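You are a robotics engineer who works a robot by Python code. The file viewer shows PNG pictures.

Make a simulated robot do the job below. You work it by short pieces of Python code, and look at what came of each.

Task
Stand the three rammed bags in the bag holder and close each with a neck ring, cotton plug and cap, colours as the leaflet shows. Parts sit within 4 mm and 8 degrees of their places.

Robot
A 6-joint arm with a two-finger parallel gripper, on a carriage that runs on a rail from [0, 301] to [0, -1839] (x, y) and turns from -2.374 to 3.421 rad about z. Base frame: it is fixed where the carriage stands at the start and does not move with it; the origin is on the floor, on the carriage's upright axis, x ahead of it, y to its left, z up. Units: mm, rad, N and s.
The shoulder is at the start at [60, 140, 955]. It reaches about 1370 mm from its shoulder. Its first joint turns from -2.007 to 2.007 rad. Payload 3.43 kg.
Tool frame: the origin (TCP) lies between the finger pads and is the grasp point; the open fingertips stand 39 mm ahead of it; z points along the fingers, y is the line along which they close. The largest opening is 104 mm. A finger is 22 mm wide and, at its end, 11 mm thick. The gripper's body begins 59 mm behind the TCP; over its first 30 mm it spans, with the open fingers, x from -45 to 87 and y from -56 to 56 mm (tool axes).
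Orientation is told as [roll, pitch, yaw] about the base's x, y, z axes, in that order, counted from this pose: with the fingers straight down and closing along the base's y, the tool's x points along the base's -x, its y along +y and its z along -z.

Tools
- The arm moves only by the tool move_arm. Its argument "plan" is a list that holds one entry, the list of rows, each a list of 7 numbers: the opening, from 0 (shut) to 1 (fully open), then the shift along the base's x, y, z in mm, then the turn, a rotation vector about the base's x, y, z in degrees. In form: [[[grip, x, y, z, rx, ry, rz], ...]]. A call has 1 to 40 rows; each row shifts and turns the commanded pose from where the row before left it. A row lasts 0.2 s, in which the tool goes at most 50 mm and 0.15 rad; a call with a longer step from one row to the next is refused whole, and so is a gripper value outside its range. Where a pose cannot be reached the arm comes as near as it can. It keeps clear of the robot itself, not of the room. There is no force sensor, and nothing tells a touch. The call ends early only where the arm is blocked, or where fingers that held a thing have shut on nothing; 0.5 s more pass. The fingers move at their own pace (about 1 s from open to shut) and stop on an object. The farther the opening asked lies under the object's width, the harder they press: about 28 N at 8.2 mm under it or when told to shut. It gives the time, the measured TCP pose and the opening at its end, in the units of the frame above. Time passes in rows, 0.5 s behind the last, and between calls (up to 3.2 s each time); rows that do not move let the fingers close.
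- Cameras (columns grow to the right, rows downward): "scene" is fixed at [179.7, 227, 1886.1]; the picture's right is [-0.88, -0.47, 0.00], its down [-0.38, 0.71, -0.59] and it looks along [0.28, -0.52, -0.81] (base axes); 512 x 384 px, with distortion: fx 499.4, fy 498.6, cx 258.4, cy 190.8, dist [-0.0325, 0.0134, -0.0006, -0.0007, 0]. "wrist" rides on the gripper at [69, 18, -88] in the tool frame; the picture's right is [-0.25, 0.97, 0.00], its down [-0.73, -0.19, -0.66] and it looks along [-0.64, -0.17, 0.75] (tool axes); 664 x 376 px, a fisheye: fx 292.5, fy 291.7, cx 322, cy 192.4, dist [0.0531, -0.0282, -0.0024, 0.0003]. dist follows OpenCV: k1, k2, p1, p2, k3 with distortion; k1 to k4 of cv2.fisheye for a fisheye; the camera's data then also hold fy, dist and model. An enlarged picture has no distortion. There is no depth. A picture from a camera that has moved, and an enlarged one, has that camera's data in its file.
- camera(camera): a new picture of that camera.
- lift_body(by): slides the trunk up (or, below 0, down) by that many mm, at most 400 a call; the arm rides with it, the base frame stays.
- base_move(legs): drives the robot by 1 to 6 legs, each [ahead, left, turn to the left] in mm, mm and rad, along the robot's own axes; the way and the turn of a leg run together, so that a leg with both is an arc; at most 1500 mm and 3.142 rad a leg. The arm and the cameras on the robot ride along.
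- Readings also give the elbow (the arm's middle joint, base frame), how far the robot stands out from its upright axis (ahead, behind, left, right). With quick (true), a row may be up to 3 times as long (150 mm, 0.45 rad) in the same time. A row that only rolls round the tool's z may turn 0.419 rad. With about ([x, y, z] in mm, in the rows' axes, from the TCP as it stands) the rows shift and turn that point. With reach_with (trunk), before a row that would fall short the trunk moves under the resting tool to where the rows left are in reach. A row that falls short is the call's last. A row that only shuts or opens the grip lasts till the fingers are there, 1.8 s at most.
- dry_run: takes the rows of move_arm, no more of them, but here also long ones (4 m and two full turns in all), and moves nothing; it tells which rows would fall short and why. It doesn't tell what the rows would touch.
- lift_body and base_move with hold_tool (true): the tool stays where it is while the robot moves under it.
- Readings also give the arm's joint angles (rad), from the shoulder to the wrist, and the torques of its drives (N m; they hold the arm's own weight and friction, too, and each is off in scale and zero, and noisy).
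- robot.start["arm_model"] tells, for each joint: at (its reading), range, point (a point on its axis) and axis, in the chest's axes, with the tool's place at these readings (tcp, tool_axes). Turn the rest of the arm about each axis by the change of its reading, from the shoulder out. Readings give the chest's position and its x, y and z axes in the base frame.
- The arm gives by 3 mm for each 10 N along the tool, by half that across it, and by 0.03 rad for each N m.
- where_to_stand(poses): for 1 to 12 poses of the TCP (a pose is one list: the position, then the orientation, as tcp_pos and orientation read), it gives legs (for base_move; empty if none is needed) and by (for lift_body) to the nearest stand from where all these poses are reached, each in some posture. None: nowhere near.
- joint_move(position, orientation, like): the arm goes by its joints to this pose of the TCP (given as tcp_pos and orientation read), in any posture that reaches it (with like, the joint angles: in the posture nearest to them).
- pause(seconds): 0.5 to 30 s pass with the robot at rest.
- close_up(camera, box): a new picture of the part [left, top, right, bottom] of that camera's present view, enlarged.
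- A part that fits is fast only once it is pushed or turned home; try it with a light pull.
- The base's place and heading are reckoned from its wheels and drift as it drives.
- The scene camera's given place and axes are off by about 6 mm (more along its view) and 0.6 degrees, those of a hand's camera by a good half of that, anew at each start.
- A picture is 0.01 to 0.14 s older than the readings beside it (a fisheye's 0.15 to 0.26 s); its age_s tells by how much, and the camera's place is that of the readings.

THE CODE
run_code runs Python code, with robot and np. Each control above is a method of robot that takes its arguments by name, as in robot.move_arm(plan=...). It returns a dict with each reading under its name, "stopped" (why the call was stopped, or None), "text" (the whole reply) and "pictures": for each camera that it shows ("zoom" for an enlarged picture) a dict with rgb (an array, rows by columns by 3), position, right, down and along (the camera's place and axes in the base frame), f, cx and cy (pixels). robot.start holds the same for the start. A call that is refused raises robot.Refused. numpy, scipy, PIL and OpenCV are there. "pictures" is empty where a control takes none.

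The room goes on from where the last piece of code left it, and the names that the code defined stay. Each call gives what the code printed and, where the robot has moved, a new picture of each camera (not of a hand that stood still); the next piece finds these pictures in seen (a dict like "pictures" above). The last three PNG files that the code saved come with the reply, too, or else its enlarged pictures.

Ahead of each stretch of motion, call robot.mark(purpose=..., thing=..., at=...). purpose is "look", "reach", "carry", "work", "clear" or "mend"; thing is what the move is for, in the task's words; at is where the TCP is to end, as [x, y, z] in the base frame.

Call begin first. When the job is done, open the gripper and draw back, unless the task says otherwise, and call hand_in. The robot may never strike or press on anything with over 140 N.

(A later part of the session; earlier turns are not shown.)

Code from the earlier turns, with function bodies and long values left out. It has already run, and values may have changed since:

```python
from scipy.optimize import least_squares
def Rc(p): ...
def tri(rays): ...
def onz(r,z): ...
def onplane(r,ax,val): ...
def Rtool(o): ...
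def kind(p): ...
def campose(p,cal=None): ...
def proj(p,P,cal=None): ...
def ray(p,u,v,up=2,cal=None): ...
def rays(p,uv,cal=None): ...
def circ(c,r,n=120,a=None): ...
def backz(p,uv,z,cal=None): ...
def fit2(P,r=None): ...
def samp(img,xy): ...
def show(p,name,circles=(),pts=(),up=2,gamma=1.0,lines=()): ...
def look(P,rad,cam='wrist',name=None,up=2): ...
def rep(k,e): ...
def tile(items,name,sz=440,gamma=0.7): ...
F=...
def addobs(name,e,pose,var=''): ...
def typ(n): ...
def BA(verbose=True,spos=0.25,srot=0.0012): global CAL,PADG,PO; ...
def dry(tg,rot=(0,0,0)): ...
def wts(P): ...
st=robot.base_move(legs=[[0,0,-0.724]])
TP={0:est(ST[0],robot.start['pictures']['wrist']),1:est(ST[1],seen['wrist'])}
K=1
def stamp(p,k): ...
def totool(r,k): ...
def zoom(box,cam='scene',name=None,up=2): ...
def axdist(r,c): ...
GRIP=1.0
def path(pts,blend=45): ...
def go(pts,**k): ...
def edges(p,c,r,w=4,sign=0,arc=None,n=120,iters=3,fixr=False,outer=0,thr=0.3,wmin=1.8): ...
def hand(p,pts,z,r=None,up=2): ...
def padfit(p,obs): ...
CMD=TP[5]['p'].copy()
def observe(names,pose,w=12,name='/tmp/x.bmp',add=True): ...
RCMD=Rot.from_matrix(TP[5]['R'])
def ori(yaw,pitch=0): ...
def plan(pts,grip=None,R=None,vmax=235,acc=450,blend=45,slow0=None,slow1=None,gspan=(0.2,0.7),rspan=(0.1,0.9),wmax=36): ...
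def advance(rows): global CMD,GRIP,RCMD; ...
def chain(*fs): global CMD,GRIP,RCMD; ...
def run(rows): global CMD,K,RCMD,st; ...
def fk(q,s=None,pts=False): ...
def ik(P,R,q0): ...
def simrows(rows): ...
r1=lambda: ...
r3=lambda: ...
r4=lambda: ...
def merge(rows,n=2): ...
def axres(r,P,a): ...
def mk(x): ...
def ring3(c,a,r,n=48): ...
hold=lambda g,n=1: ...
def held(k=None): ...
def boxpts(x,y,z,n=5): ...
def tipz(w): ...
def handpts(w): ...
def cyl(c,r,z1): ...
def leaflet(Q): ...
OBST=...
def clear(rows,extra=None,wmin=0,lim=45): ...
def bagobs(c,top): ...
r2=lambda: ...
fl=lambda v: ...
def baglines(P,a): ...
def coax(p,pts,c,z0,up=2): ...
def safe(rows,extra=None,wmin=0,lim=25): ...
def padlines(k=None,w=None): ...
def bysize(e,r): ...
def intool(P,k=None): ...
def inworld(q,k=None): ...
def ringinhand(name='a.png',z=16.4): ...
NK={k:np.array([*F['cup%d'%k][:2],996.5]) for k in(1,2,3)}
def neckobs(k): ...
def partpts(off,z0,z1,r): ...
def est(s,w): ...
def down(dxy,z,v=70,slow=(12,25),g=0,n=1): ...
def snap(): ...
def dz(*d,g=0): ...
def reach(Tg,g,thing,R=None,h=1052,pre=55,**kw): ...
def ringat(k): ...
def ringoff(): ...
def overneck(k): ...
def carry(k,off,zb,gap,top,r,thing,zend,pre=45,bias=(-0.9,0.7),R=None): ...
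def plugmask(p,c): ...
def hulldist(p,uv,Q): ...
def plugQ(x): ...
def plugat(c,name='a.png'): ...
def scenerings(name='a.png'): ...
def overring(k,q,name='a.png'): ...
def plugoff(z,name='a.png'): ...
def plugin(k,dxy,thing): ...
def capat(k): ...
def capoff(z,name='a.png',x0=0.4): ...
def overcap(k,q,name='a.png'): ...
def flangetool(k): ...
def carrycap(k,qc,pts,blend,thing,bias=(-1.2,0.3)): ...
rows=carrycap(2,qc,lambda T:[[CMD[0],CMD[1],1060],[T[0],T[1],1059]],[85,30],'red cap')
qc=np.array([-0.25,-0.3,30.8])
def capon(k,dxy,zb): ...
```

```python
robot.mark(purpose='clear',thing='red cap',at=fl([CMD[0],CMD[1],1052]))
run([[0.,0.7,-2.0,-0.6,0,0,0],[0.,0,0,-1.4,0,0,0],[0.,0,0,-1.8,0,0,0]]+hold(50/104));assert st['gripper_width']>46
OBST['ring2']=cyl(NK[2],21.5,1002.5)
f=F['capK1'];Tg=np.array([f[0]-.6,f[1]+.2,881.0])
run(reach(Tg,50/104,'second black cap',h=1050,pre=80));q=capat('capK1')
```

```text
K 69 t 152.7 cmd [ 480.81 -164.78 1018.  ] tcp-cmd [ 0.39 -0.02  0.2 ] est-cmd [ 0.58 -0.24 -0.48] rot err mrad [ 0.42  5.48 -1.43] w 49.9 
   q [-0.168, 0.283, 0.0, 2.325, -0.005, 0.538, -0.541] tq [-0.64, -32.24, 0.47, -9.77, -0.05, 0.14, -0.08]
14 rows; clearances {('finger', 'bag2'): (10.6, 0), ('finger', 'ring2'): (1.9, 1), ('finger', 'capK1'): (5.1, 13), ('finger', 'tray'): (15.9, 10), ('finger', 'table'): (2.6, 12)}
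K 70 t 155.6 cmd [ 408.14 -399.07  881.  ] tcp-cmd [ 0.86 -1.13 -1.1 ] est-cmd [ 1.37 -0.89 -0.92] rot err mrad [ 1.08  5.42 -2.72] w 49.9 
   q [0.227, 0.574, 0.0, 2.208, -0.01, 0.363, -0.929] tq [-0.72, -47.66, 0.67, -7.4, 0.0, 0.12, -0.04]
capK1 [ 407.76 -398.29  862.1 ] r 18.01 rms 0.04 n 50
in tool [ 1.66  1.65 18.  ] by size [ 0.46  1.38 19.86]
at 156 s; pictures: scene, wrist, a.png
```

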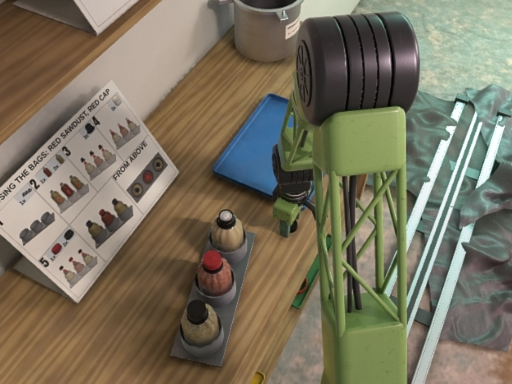

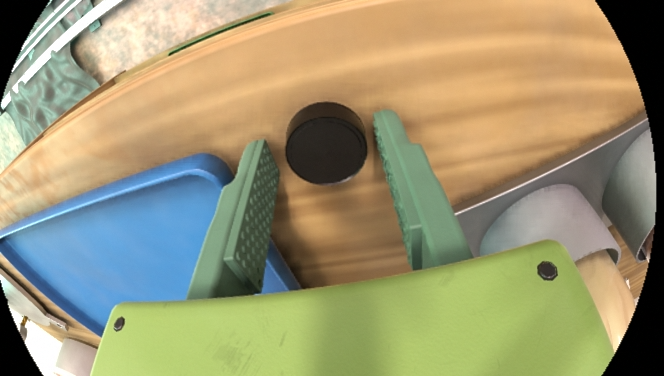

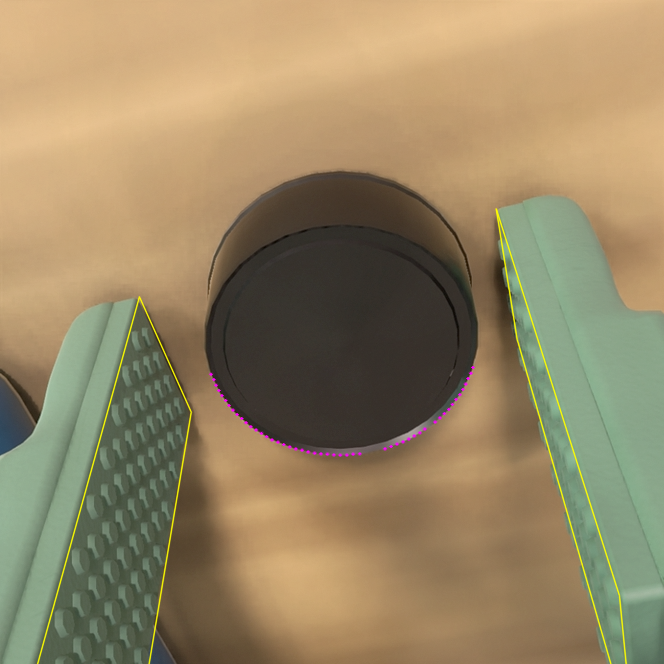

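```python
def capfit(q0,top=(105,255),bot=(-75,75),name='a.png'):
    c=inworld(q0);p=look(c-[0,0,5],34)
    e=edges(p,c,18.32,w=14,arc=top,outer=1,wmin=7,iters=4,thr=.15);e2=edges(p,c-[0,0,13.45],19.22,w=12,arc=bot,sign=1,iters=4)
    def f(x): return np.r_[np.hypot(*(backz(p,e['uv'],x[2])[:,:2]-x[:2]).T)-18.32,np.hypot(*(backz(p,e2['uv'],x[2]-13.45)[:,:2]-x[:2]).T)-19.3]
    s=least_squares(f,c,loss='cauchy',f_scale=.1);q=intool(s.x);print('cap top in tool',q,'rms',s.fun.std().round(2),'r',round(e['r'],2),round(e2['r'],2))
    show(p,name,pts=[e['uv'],e2['uv']],circles=[(s.x,18.32),(s.x-[0,0,13.45],19.3)],gamma=.7);return q
q=capfit([1.0,1.5,19])
```

```text
cap top in tool [ 0.66  1.43 19.65] rms 0.08 r 18.15 18.8
at 156 s; pictures: a.png
```

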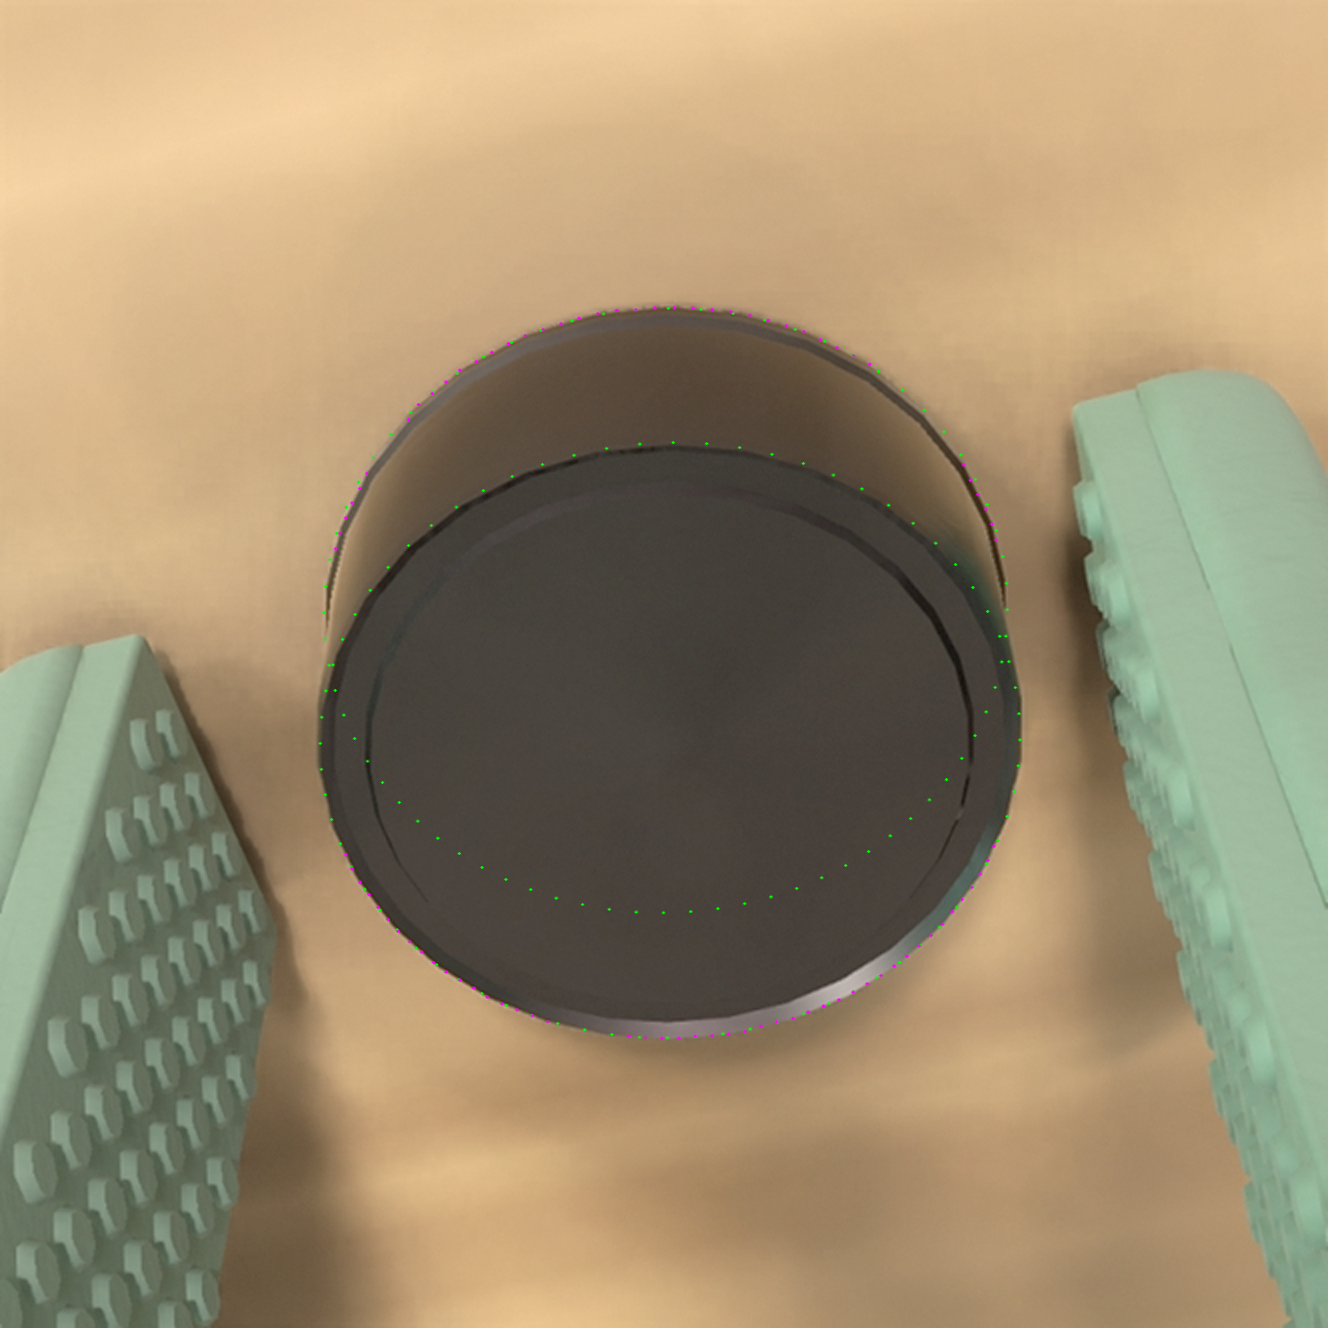

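```python
run([[46/104,0,1.0,-1.3,0,0,0]]+hold(0,2));q=capfit([0.7,-0.3,18.0],top=(122,238),bot=(-65,60))
```

```text
K 71 t 156.5 cmd [ 408.14 -398.07  879.7 ] tcp-cmd [ 0.76 -0.13 -0.5 ] est-cmd [ 0.75 -1.   -0.15] rot err mrad [-0.11  5.15 -2.85] w 37.3 
   q [0.227, 0.574, 0.0, 2.21, -0.01, 0.36, -0.929] tq [-0.72, -46.54, 1.12, -7.76, 0.04, 0.27, -0.13]
cap top in tool [ 0.2  -0.29 16.8 ] rms 0.1 r 18.53 18.87
at 157 s; pictures: scene, wrist, a.png
```

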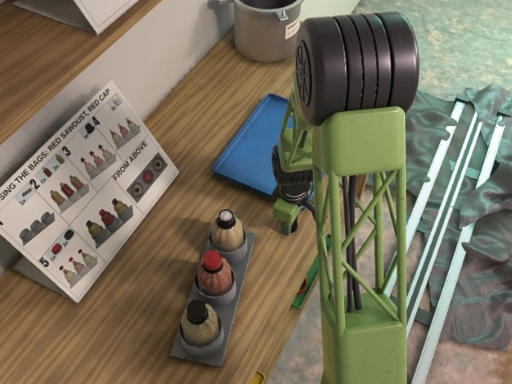

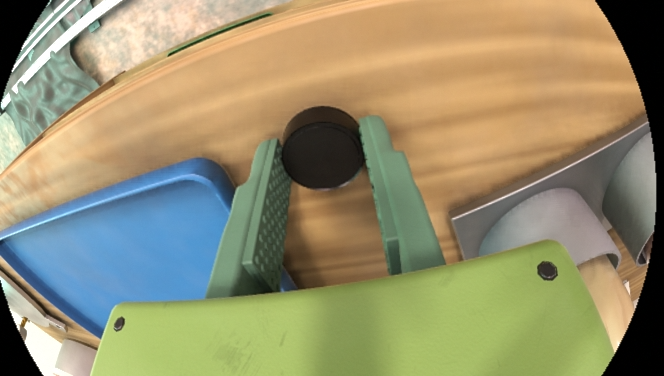

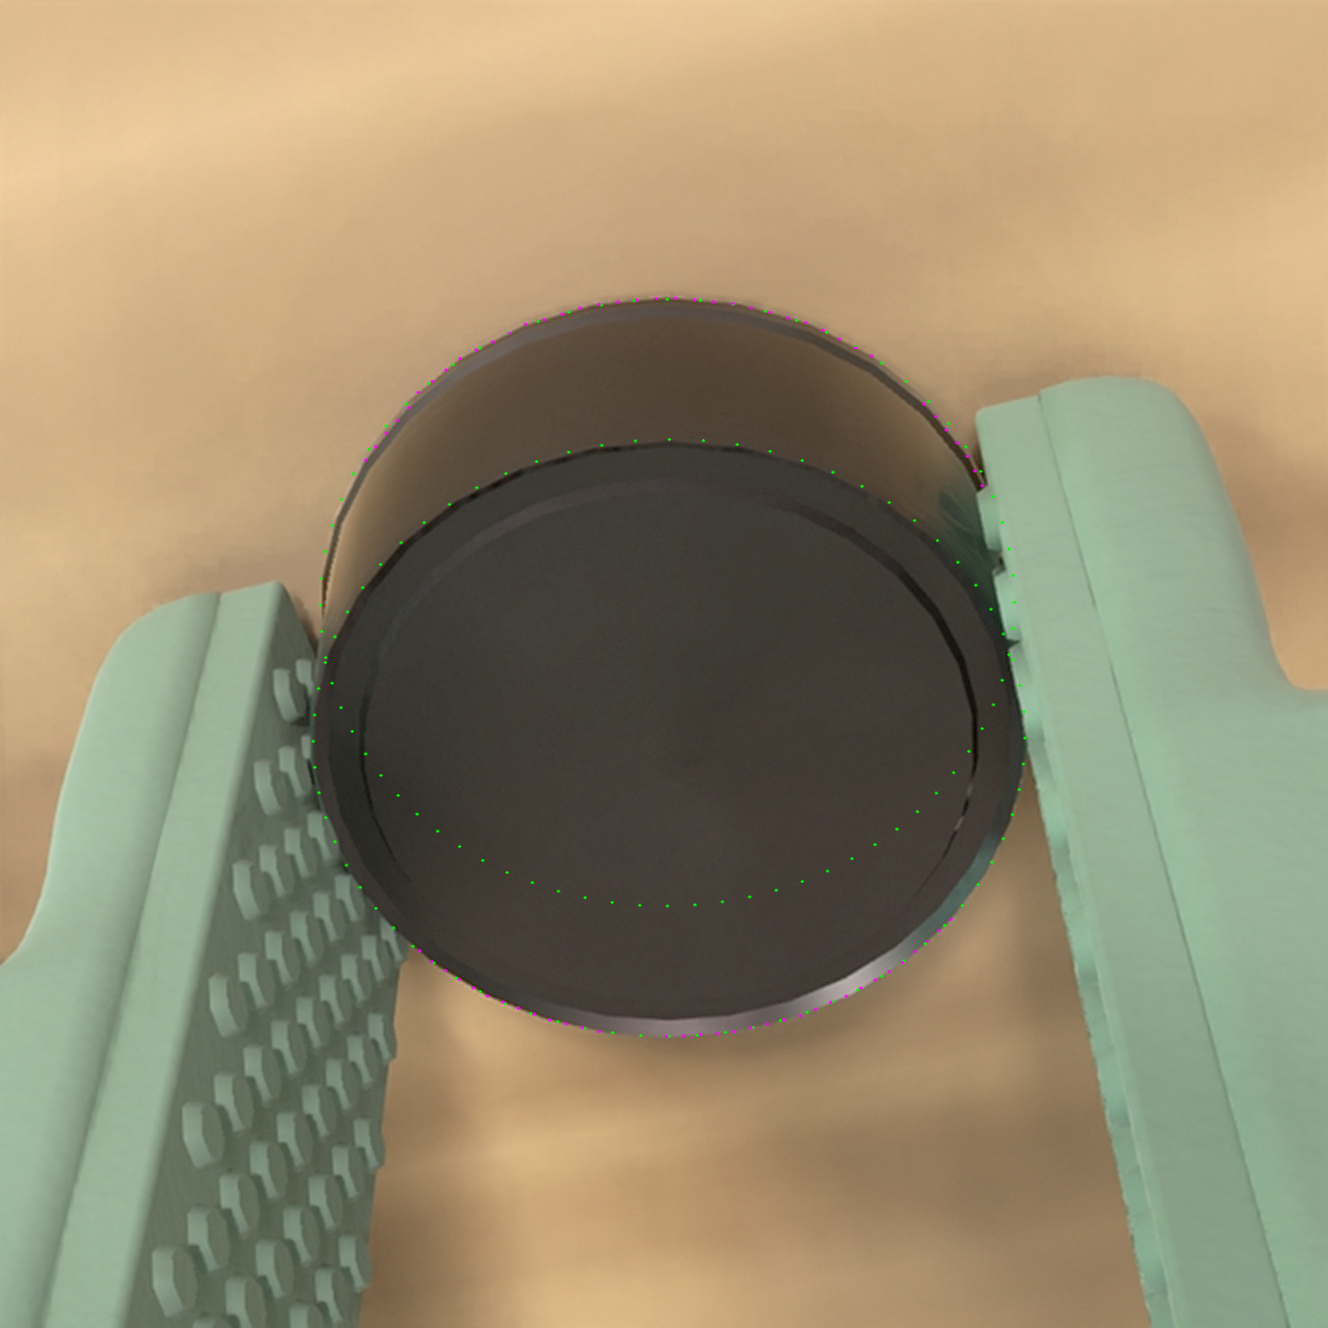

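```python
del OBST['capK1'];qc=np.array([0.15,-0.3,30.35])
rows=carrycap(3,qc,lambda T:[[CMD[0],CMD[1],1056],[T[0],T[1],1056]],[100,30],'second black cap',bias=(-0.5,0.8))
run(rows);cc=overcap(3,qc)
```

```text
14 rows; clearances {('finger', 'table'): (5.4, 0), ('finger', 'tray'): (23.3, 1), ('held', 'table'): (2.2, 0), ('held', 'bag3'): (7.0, 13), ('held', 'ring3'): (7.5, 13), ('finger', 'bag3'): (11.0, 13), ('finger', 'ring3'): (10.7, 13)}
K 72 t 159.7 cmd [ 509.45 -270.3  1036.35] tcp-cmd [ 1.75  0.2  -1.35] est-cmd [ 1.79 -0.73 -0.92] rot err mrad [-0.65  4.75 -1.4 ] w 37.3 
   q [-0.042, 0.349, 0.0, 2.14, -0.005, 0.654, -0.667] tq [-0.39, -38.08, 0.6, -11.26, -0.04, 0.21, -0.04]
flange [ 509.9 -271.4  973.5] r 21.41 rms 0.06 n 60
flange by z [ 509.9 -271.4  973.5] by size [ 509.97 -271.42  973.34] | cap bottom [ 510.95 -271.34 1005.08] | ring-cap [-1.02 -0.07]
at 160 s; pictures: scene, wrist, a.png, b.png
```

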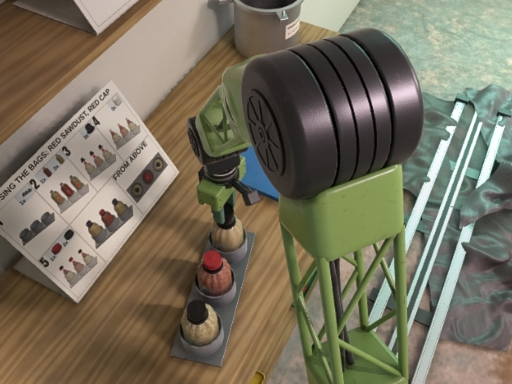

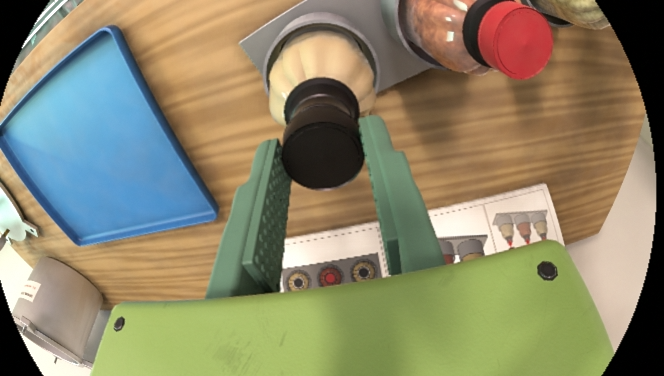

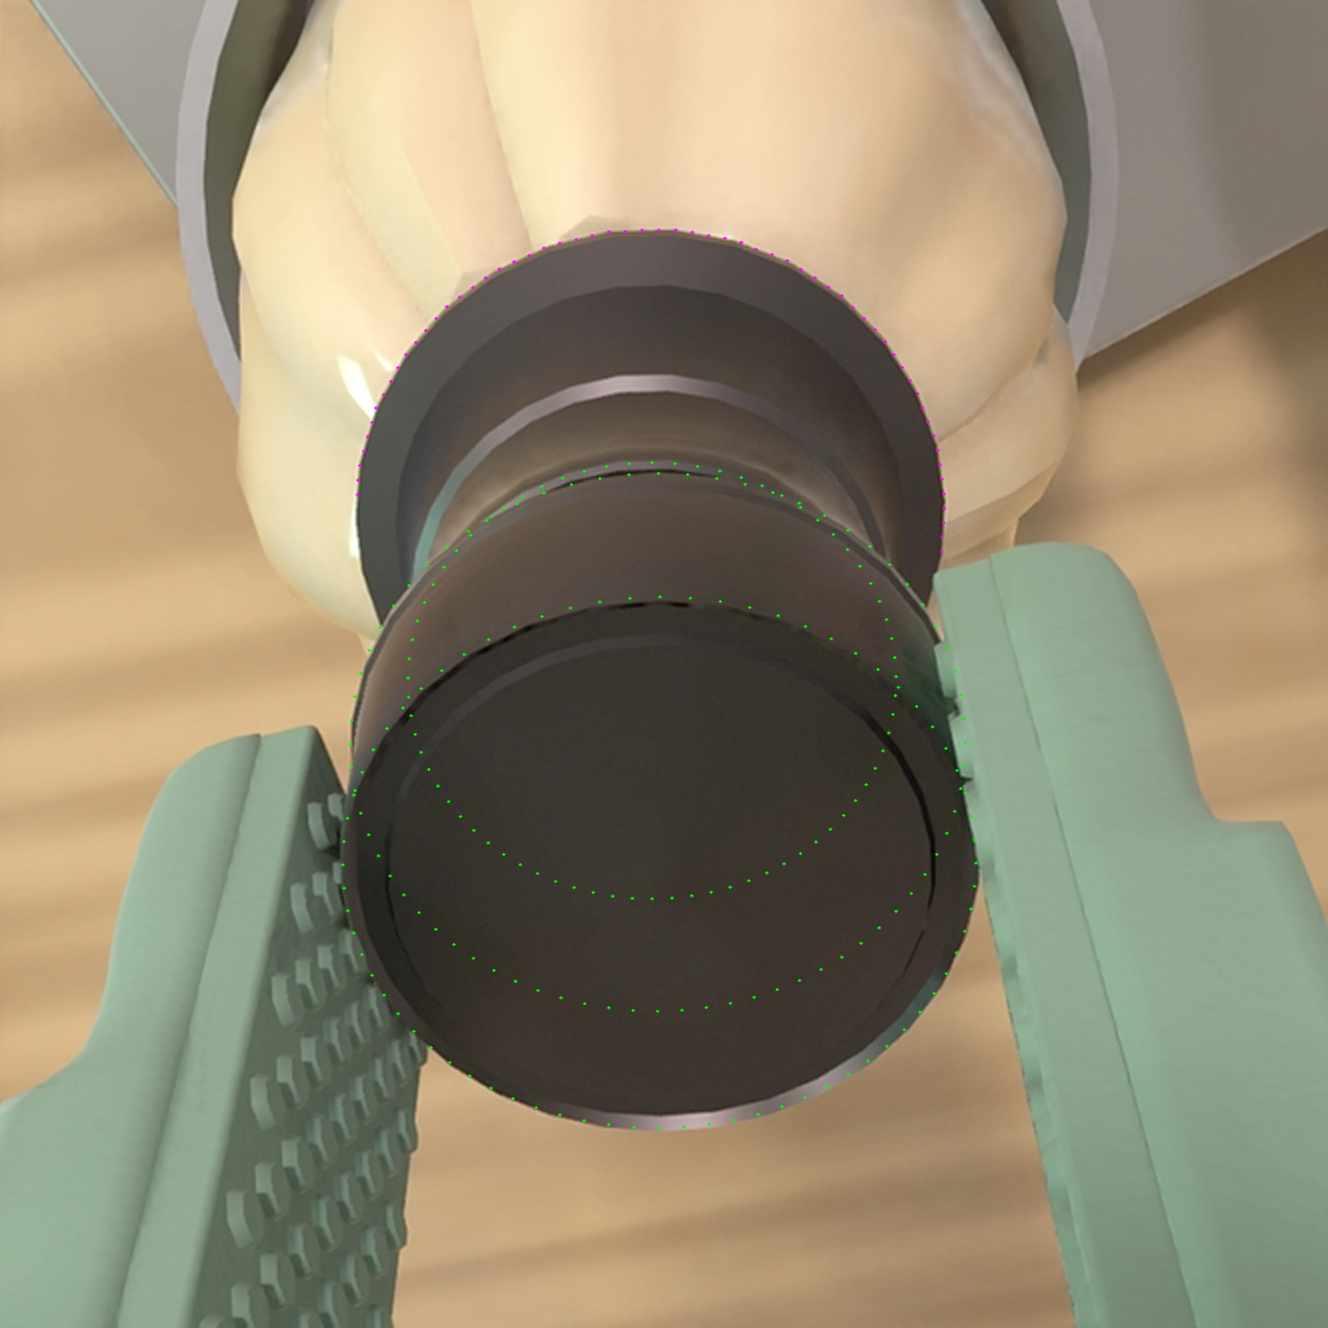

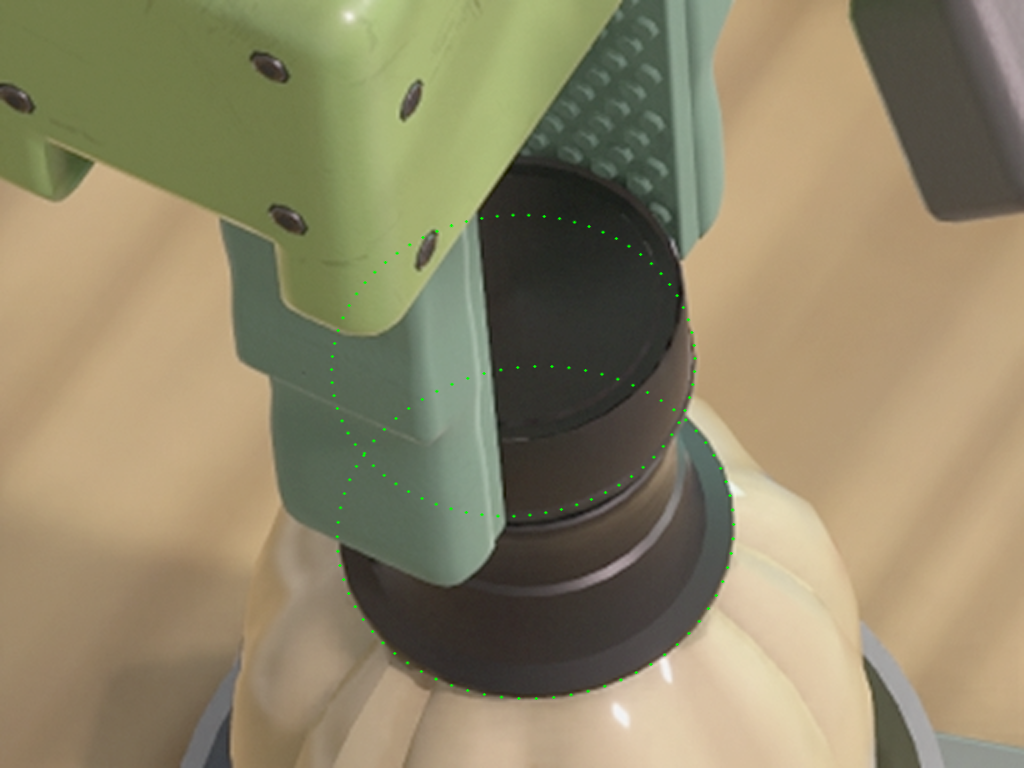

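```python
import inspect
print(CMD, GRIP, K)
capon(3,[-0.8,0.0],30.35)
```

```text
[ 509.45 -270.3  1036.35] 0.0 72
K 73 t 161.6 cmd [ 508.65 -270.3  1010.45] tcp-cmd [ 0.75 -0.6   7.15] est-cmd [ 1.6  -1.08  6.87] rot err mrad [ 1.26  5.17 -1.48] w 37.3 
   q [-0.04, 0.372, 0.0, 2.157, -0.003, 0.618, -0.67] tq [0.68, -23.65, 0.75, -4.82, -0.08, -0.46, -0.1]
flange in tool [-0.25 -0.34 45.2 ] tcp z 1017.32
K 74 t 162.7 cmd [ 508.65 -270.3  1021.35] tcp-cmd [ 0.95 -1.3  -1.55] est-cmd [ 1.19 -1.44 -1.8 ] rot err mrad [ 0.37  5.86 -2.9 ] w 37.3 
   q [-0.04, 0.367, 0.0, 2.157, -0.005, 0.621, -0.667] tq [-0.38, -39.07, 1.11, -11.68, -0.04, 0.12, -0.09]
flange in tool [-0.19 -0.33 45.2 ] tcp z 1019.55
at 163 s; pictures: scene, wrist, a.png
```

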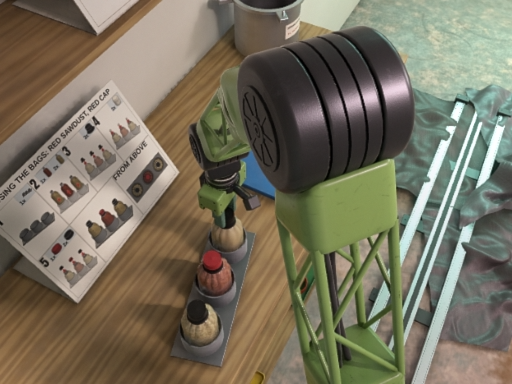

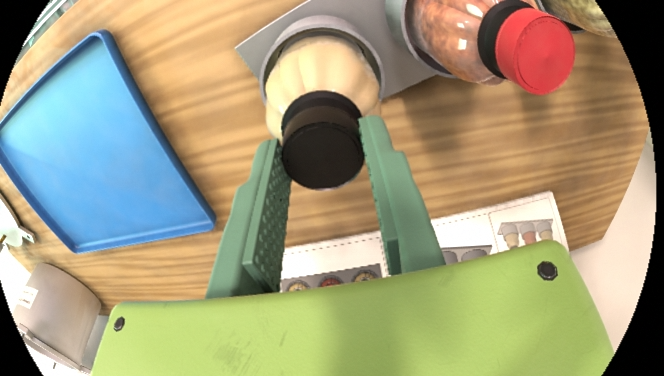

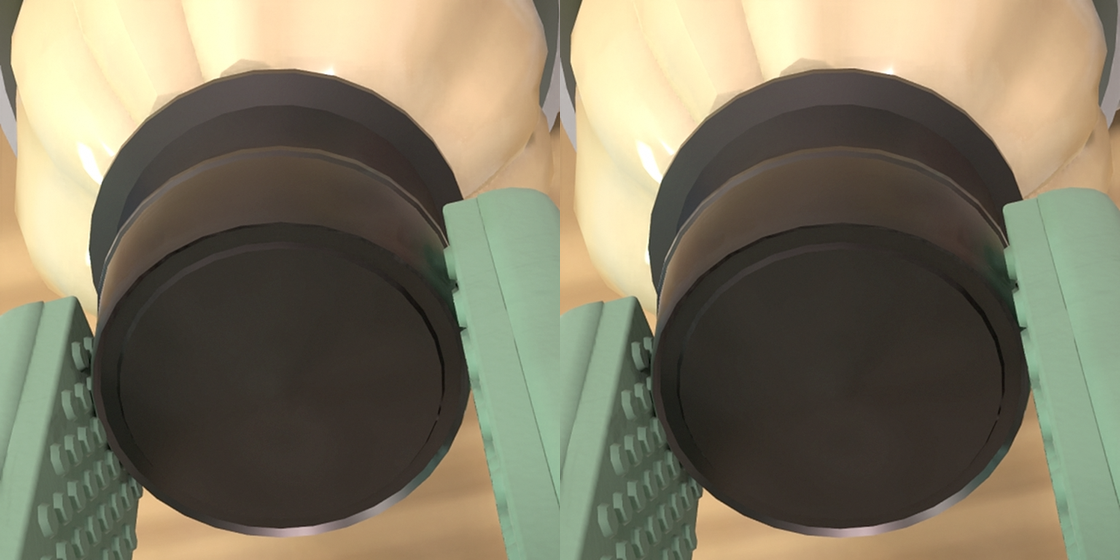

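```python
robot.mark(purpose='clear',thing='second black cap',at=[480,-380,1160])
run(dz(-3.7)+hold(50/104))
print(st.keys())
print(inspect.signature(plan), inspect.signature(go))
```

```text
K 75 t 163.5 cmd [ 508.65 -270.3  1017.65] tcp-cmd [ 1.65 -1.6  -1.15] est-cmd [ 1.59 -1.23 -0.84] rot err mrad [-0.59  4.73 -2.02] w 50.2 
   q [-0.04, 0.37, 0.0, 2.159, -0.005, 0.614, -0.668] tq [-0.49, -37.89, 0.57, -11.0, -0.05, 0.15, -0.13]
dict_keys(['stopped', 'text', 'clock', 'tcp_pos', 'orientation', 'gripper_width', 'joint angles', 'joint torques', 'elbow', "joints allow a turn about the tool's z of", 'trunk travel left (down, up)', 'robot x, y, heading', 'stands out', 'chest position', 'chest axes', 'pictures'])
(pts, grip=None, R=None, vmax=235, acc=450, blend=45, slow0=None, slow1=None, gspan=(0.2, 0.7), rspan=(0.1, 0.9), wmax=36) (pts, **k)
at 163 s; pictures: scene, wrist
```

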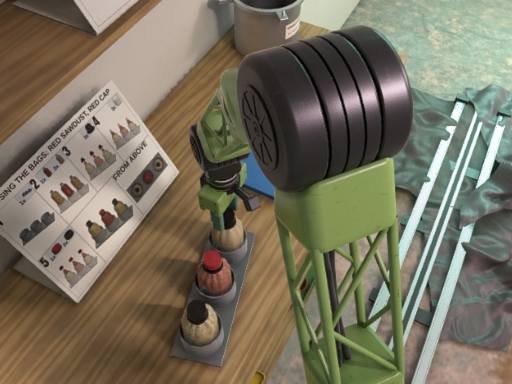

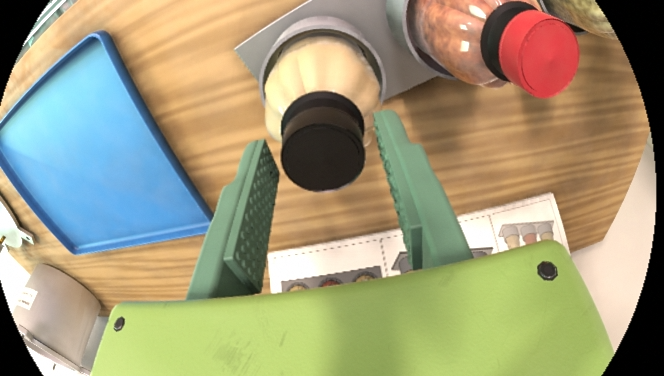

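```python
rows=plan([[CMD[0],CMD[1],1110],[480,-380,1160]],grip=1,gspan=(0.25,0.8))
print(np.round(rows,2))
print(safe(rows))
```

```text
[[  0.48   0.     0.     7.44   0.     0.     0.  ]
 [  0.48   0.     0.    22.31   0.     0.     0.  ]
 [  0.5   -0.5   -1.91  35.93   0.     0.     0.  ]
 [  0.68  -4.13 -15.82  29.75   0.     0.     0.  ]
 [  0.93  -8.57 -32.82  19.95   0.     0.     0.  ]
 [  1.    -8.57 -32.82  14.96   0.     0.     0.  ]
 [  1.    -5.16 -19.75   9.     0.     0.     0.  ]
 [  1.    -1.72  -6.59   3.     0.     0.     0.  ]]
8 rows; clearances {('finger', 'bag3'): (10.5, 0), ('finger', 'ring3'): (2.4, 0)}
None
at 163 s; pictures: scene, wrist
```

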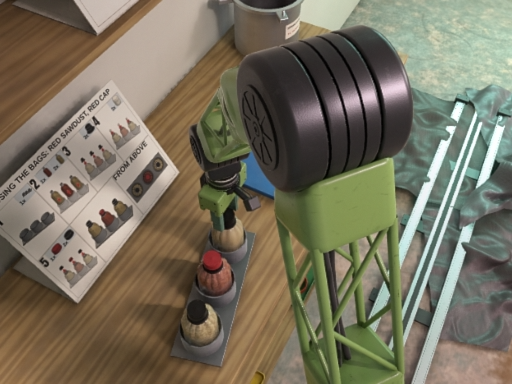

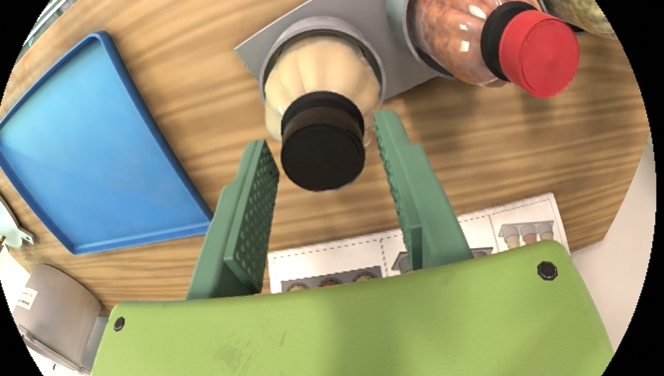

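```python
run(rows)
look([481,-165,940],190,'scene',name='a.png')
look([481,-165,940],170,'wrist',name='b.png')
```

```text
K 76 t 165.5 cmd [ 480. -380. 1160.] tcp-cmd [3.2 0.8 0.1] est-cmd [ 2.89 -0.58 -0.21] rot err mrad [ 0.17  3.06 -2.49] w 104.0 
   q [0.119, 0.298, 0.0, 1.885, -0.002, 0.96, -0.829] tq [-0.39, -36.95, 0.54, -13.89, -0.05, 0.1, -0.1]
at 165 s; pictures: scene, wrist, a.png, b.png
```

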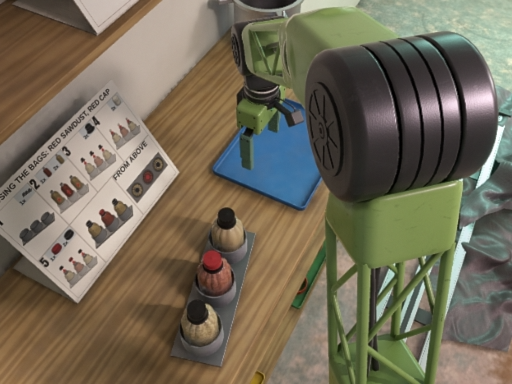

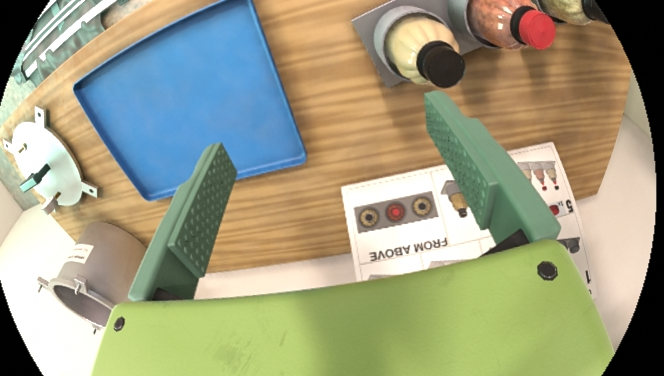

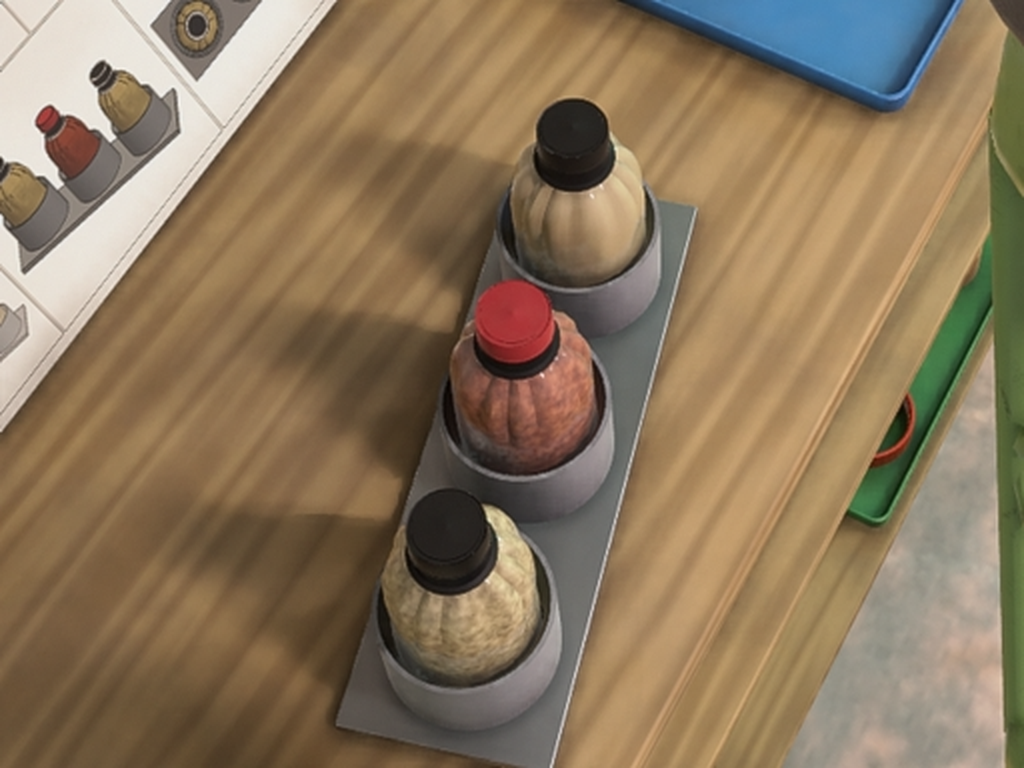

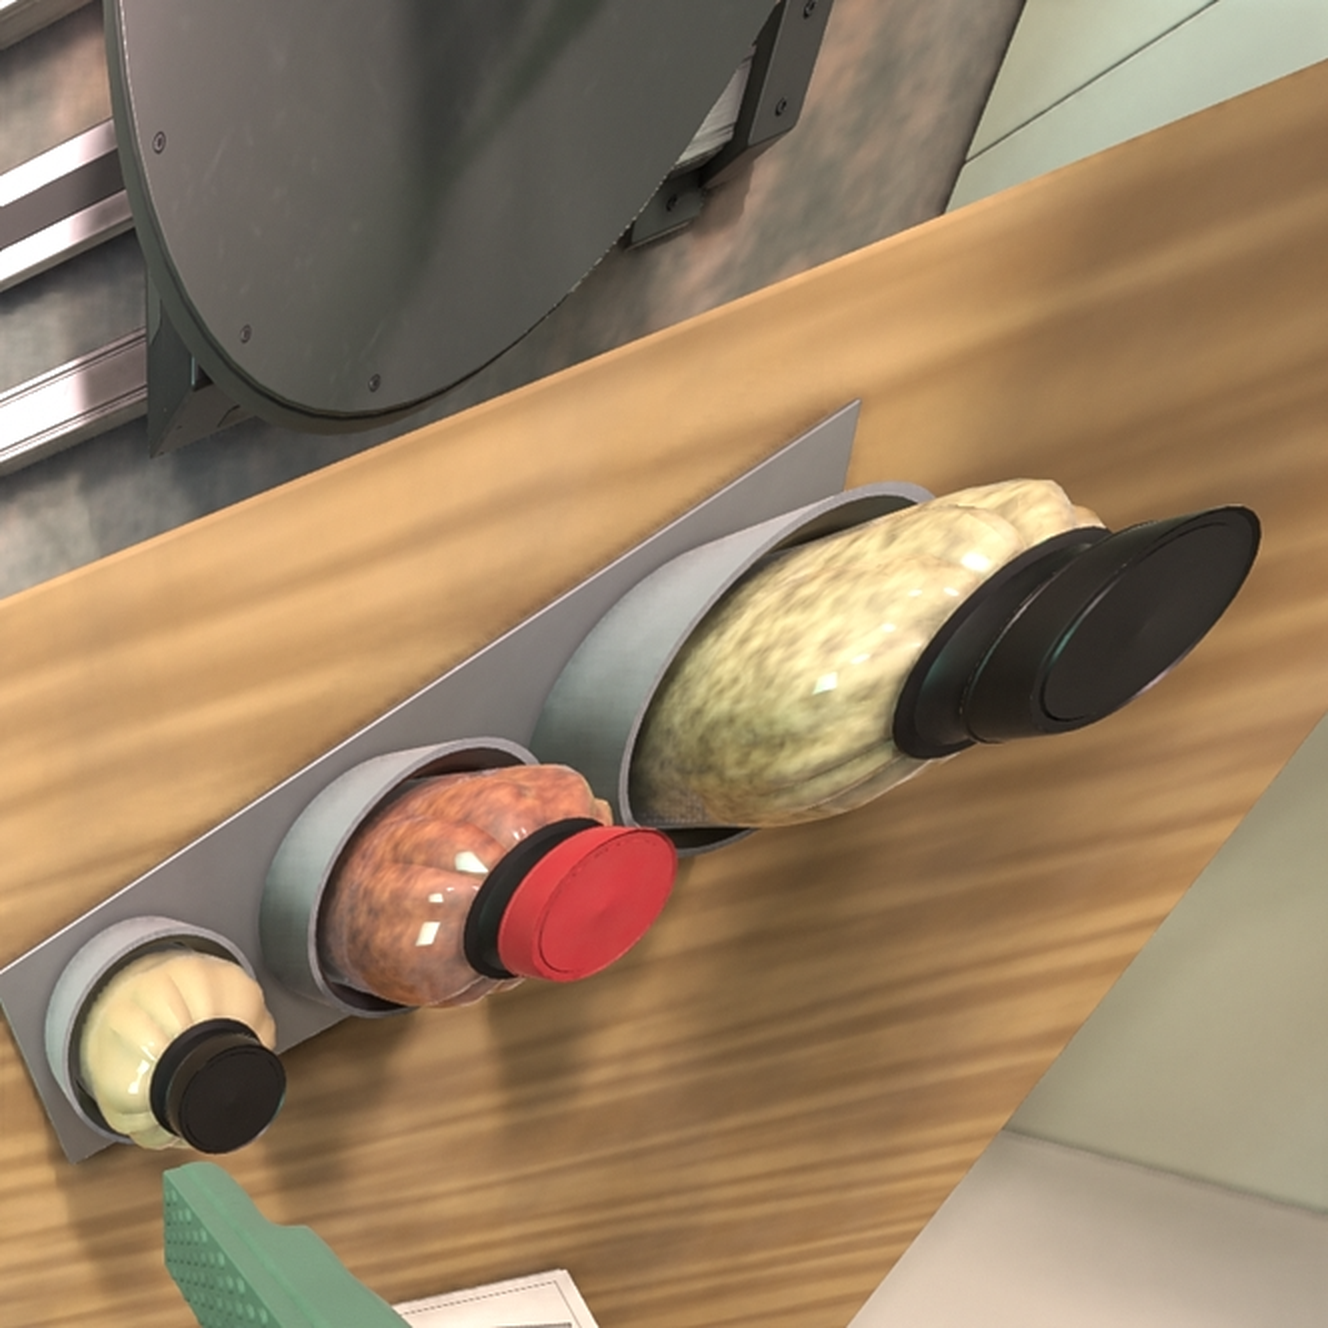

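```python
from PIL import Image
s0=robot.start['pictures']['scene']['rgb']; s1=robot.camera(camera='scene')['pictures']['scene']['rgb']
Image.fromarray(np.hstack([s0,s1]).astype(np.uint8)).resize((2048,768),Image.LANCZOS).save('a.png')
z=robot.close_up(camera='scene',box=[0,75,200,305])['pictures']['zoom']['rgb']
Image.fromarray(z.astype(np.uint8)).save('b.png')
r=robot.close_up(camera='scene',box=[160,195,270,370])['pictures']['zoom']
Image.fromarray(r['rgb'].astype(np.uint8)).save('c.png')
```

```text
at 165 s; pictures: b.png, c.png
```

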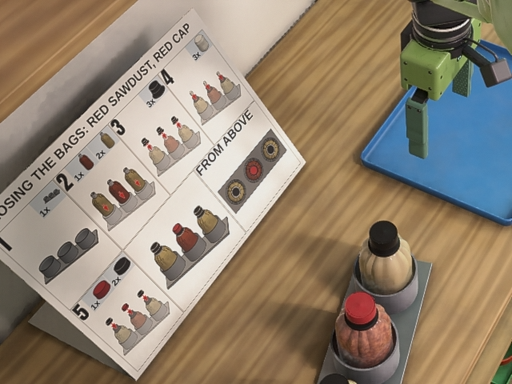

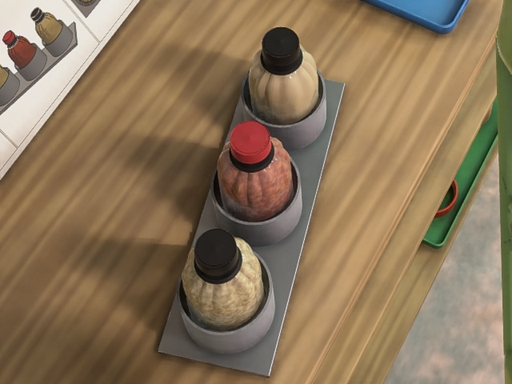

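```python
Image.fromarray(np.hstack([s0,s1]).astype(np.uint8)).resize((1536,576),Image.LANCZOS).save('d.png')
cups={1:(451.9,-59.0),2:(481.0,-165.1),3:(509.85,-271.25)}
from PIL import ImageDraw
ims=[]
for k,(x,y) in cups.items():
    p=look([x,y,985],48,'scene')
    try:
        e=edges(p,[x,y,1002],19.2,w=14,arc=[110,250],iters=5,fixr=True)
        print(k,'cap top - cup centre',np.round(e['c'][:2]-[x,y],1),'rms',round(e['rms'],2),e['n'])
    except Exception as ex: print(k,ex)
    im=Image.fromarray(p['rgb'].astype(np.uint8));d=ImageDraw.Draw(im)
    for u in proj(p,circ(np.array([x,y,1002.]),19.2,a=np.linspace(0,2*np.pi,40))): d.ellipse([u[0]-1,u[1]-1,u[0]+1,u[1]+1],fill=(0,255,0))
    ims.append(np.array(im))
Image.fromarray(np.hstack(ims)).save('e.png')
```

```text
1 cap top - cup centre [-1.   1.1] rms 0.17 37
2 cap top - cup centre [ 2.1 -2.5] rms 0.26 19
3 cap top - cup centre [-1.9  1. ] rms 0.19 40
at 165 s; pictures: d.png, e.png
```

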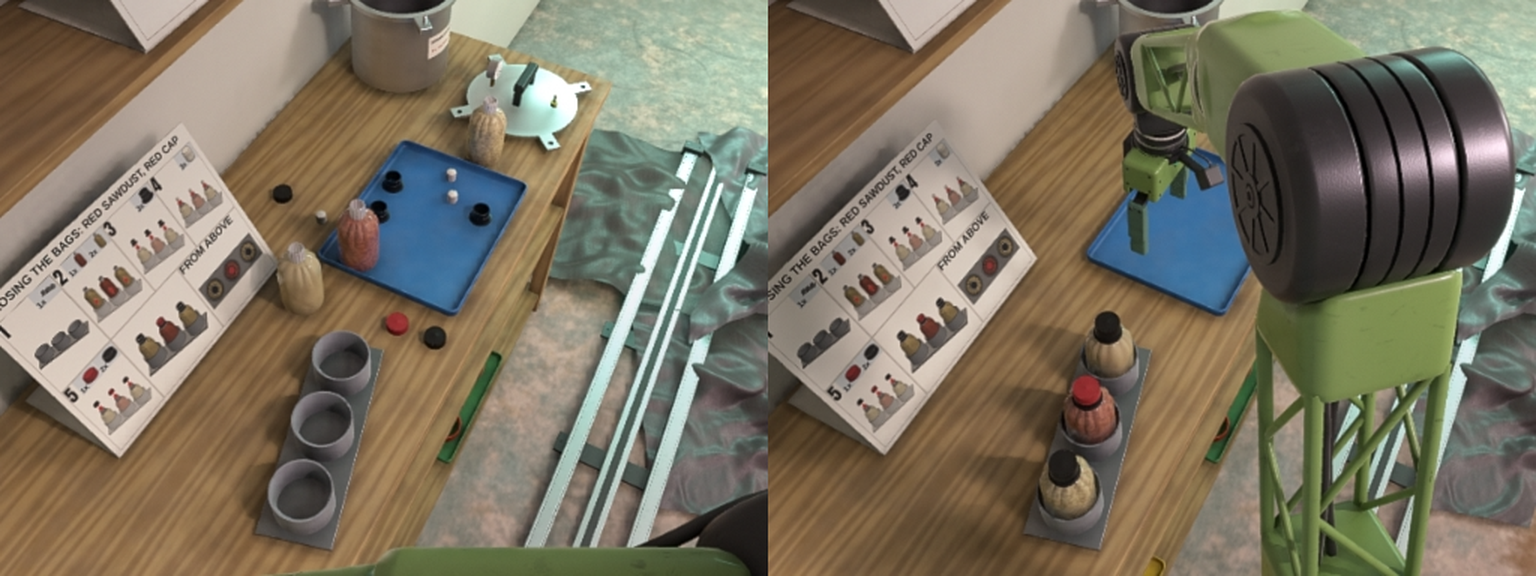

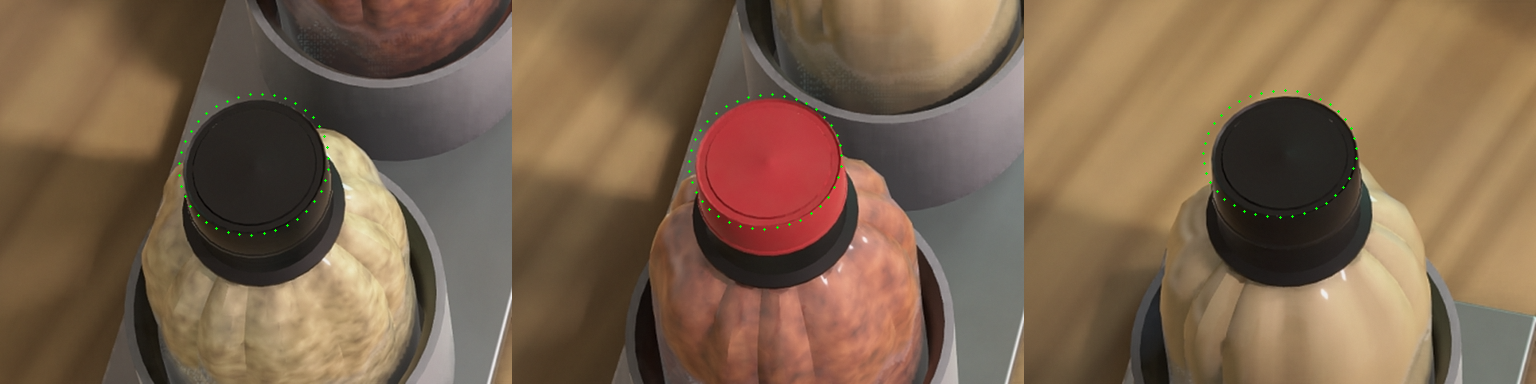

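Request:
hand_in()

```text
Handed in.
```

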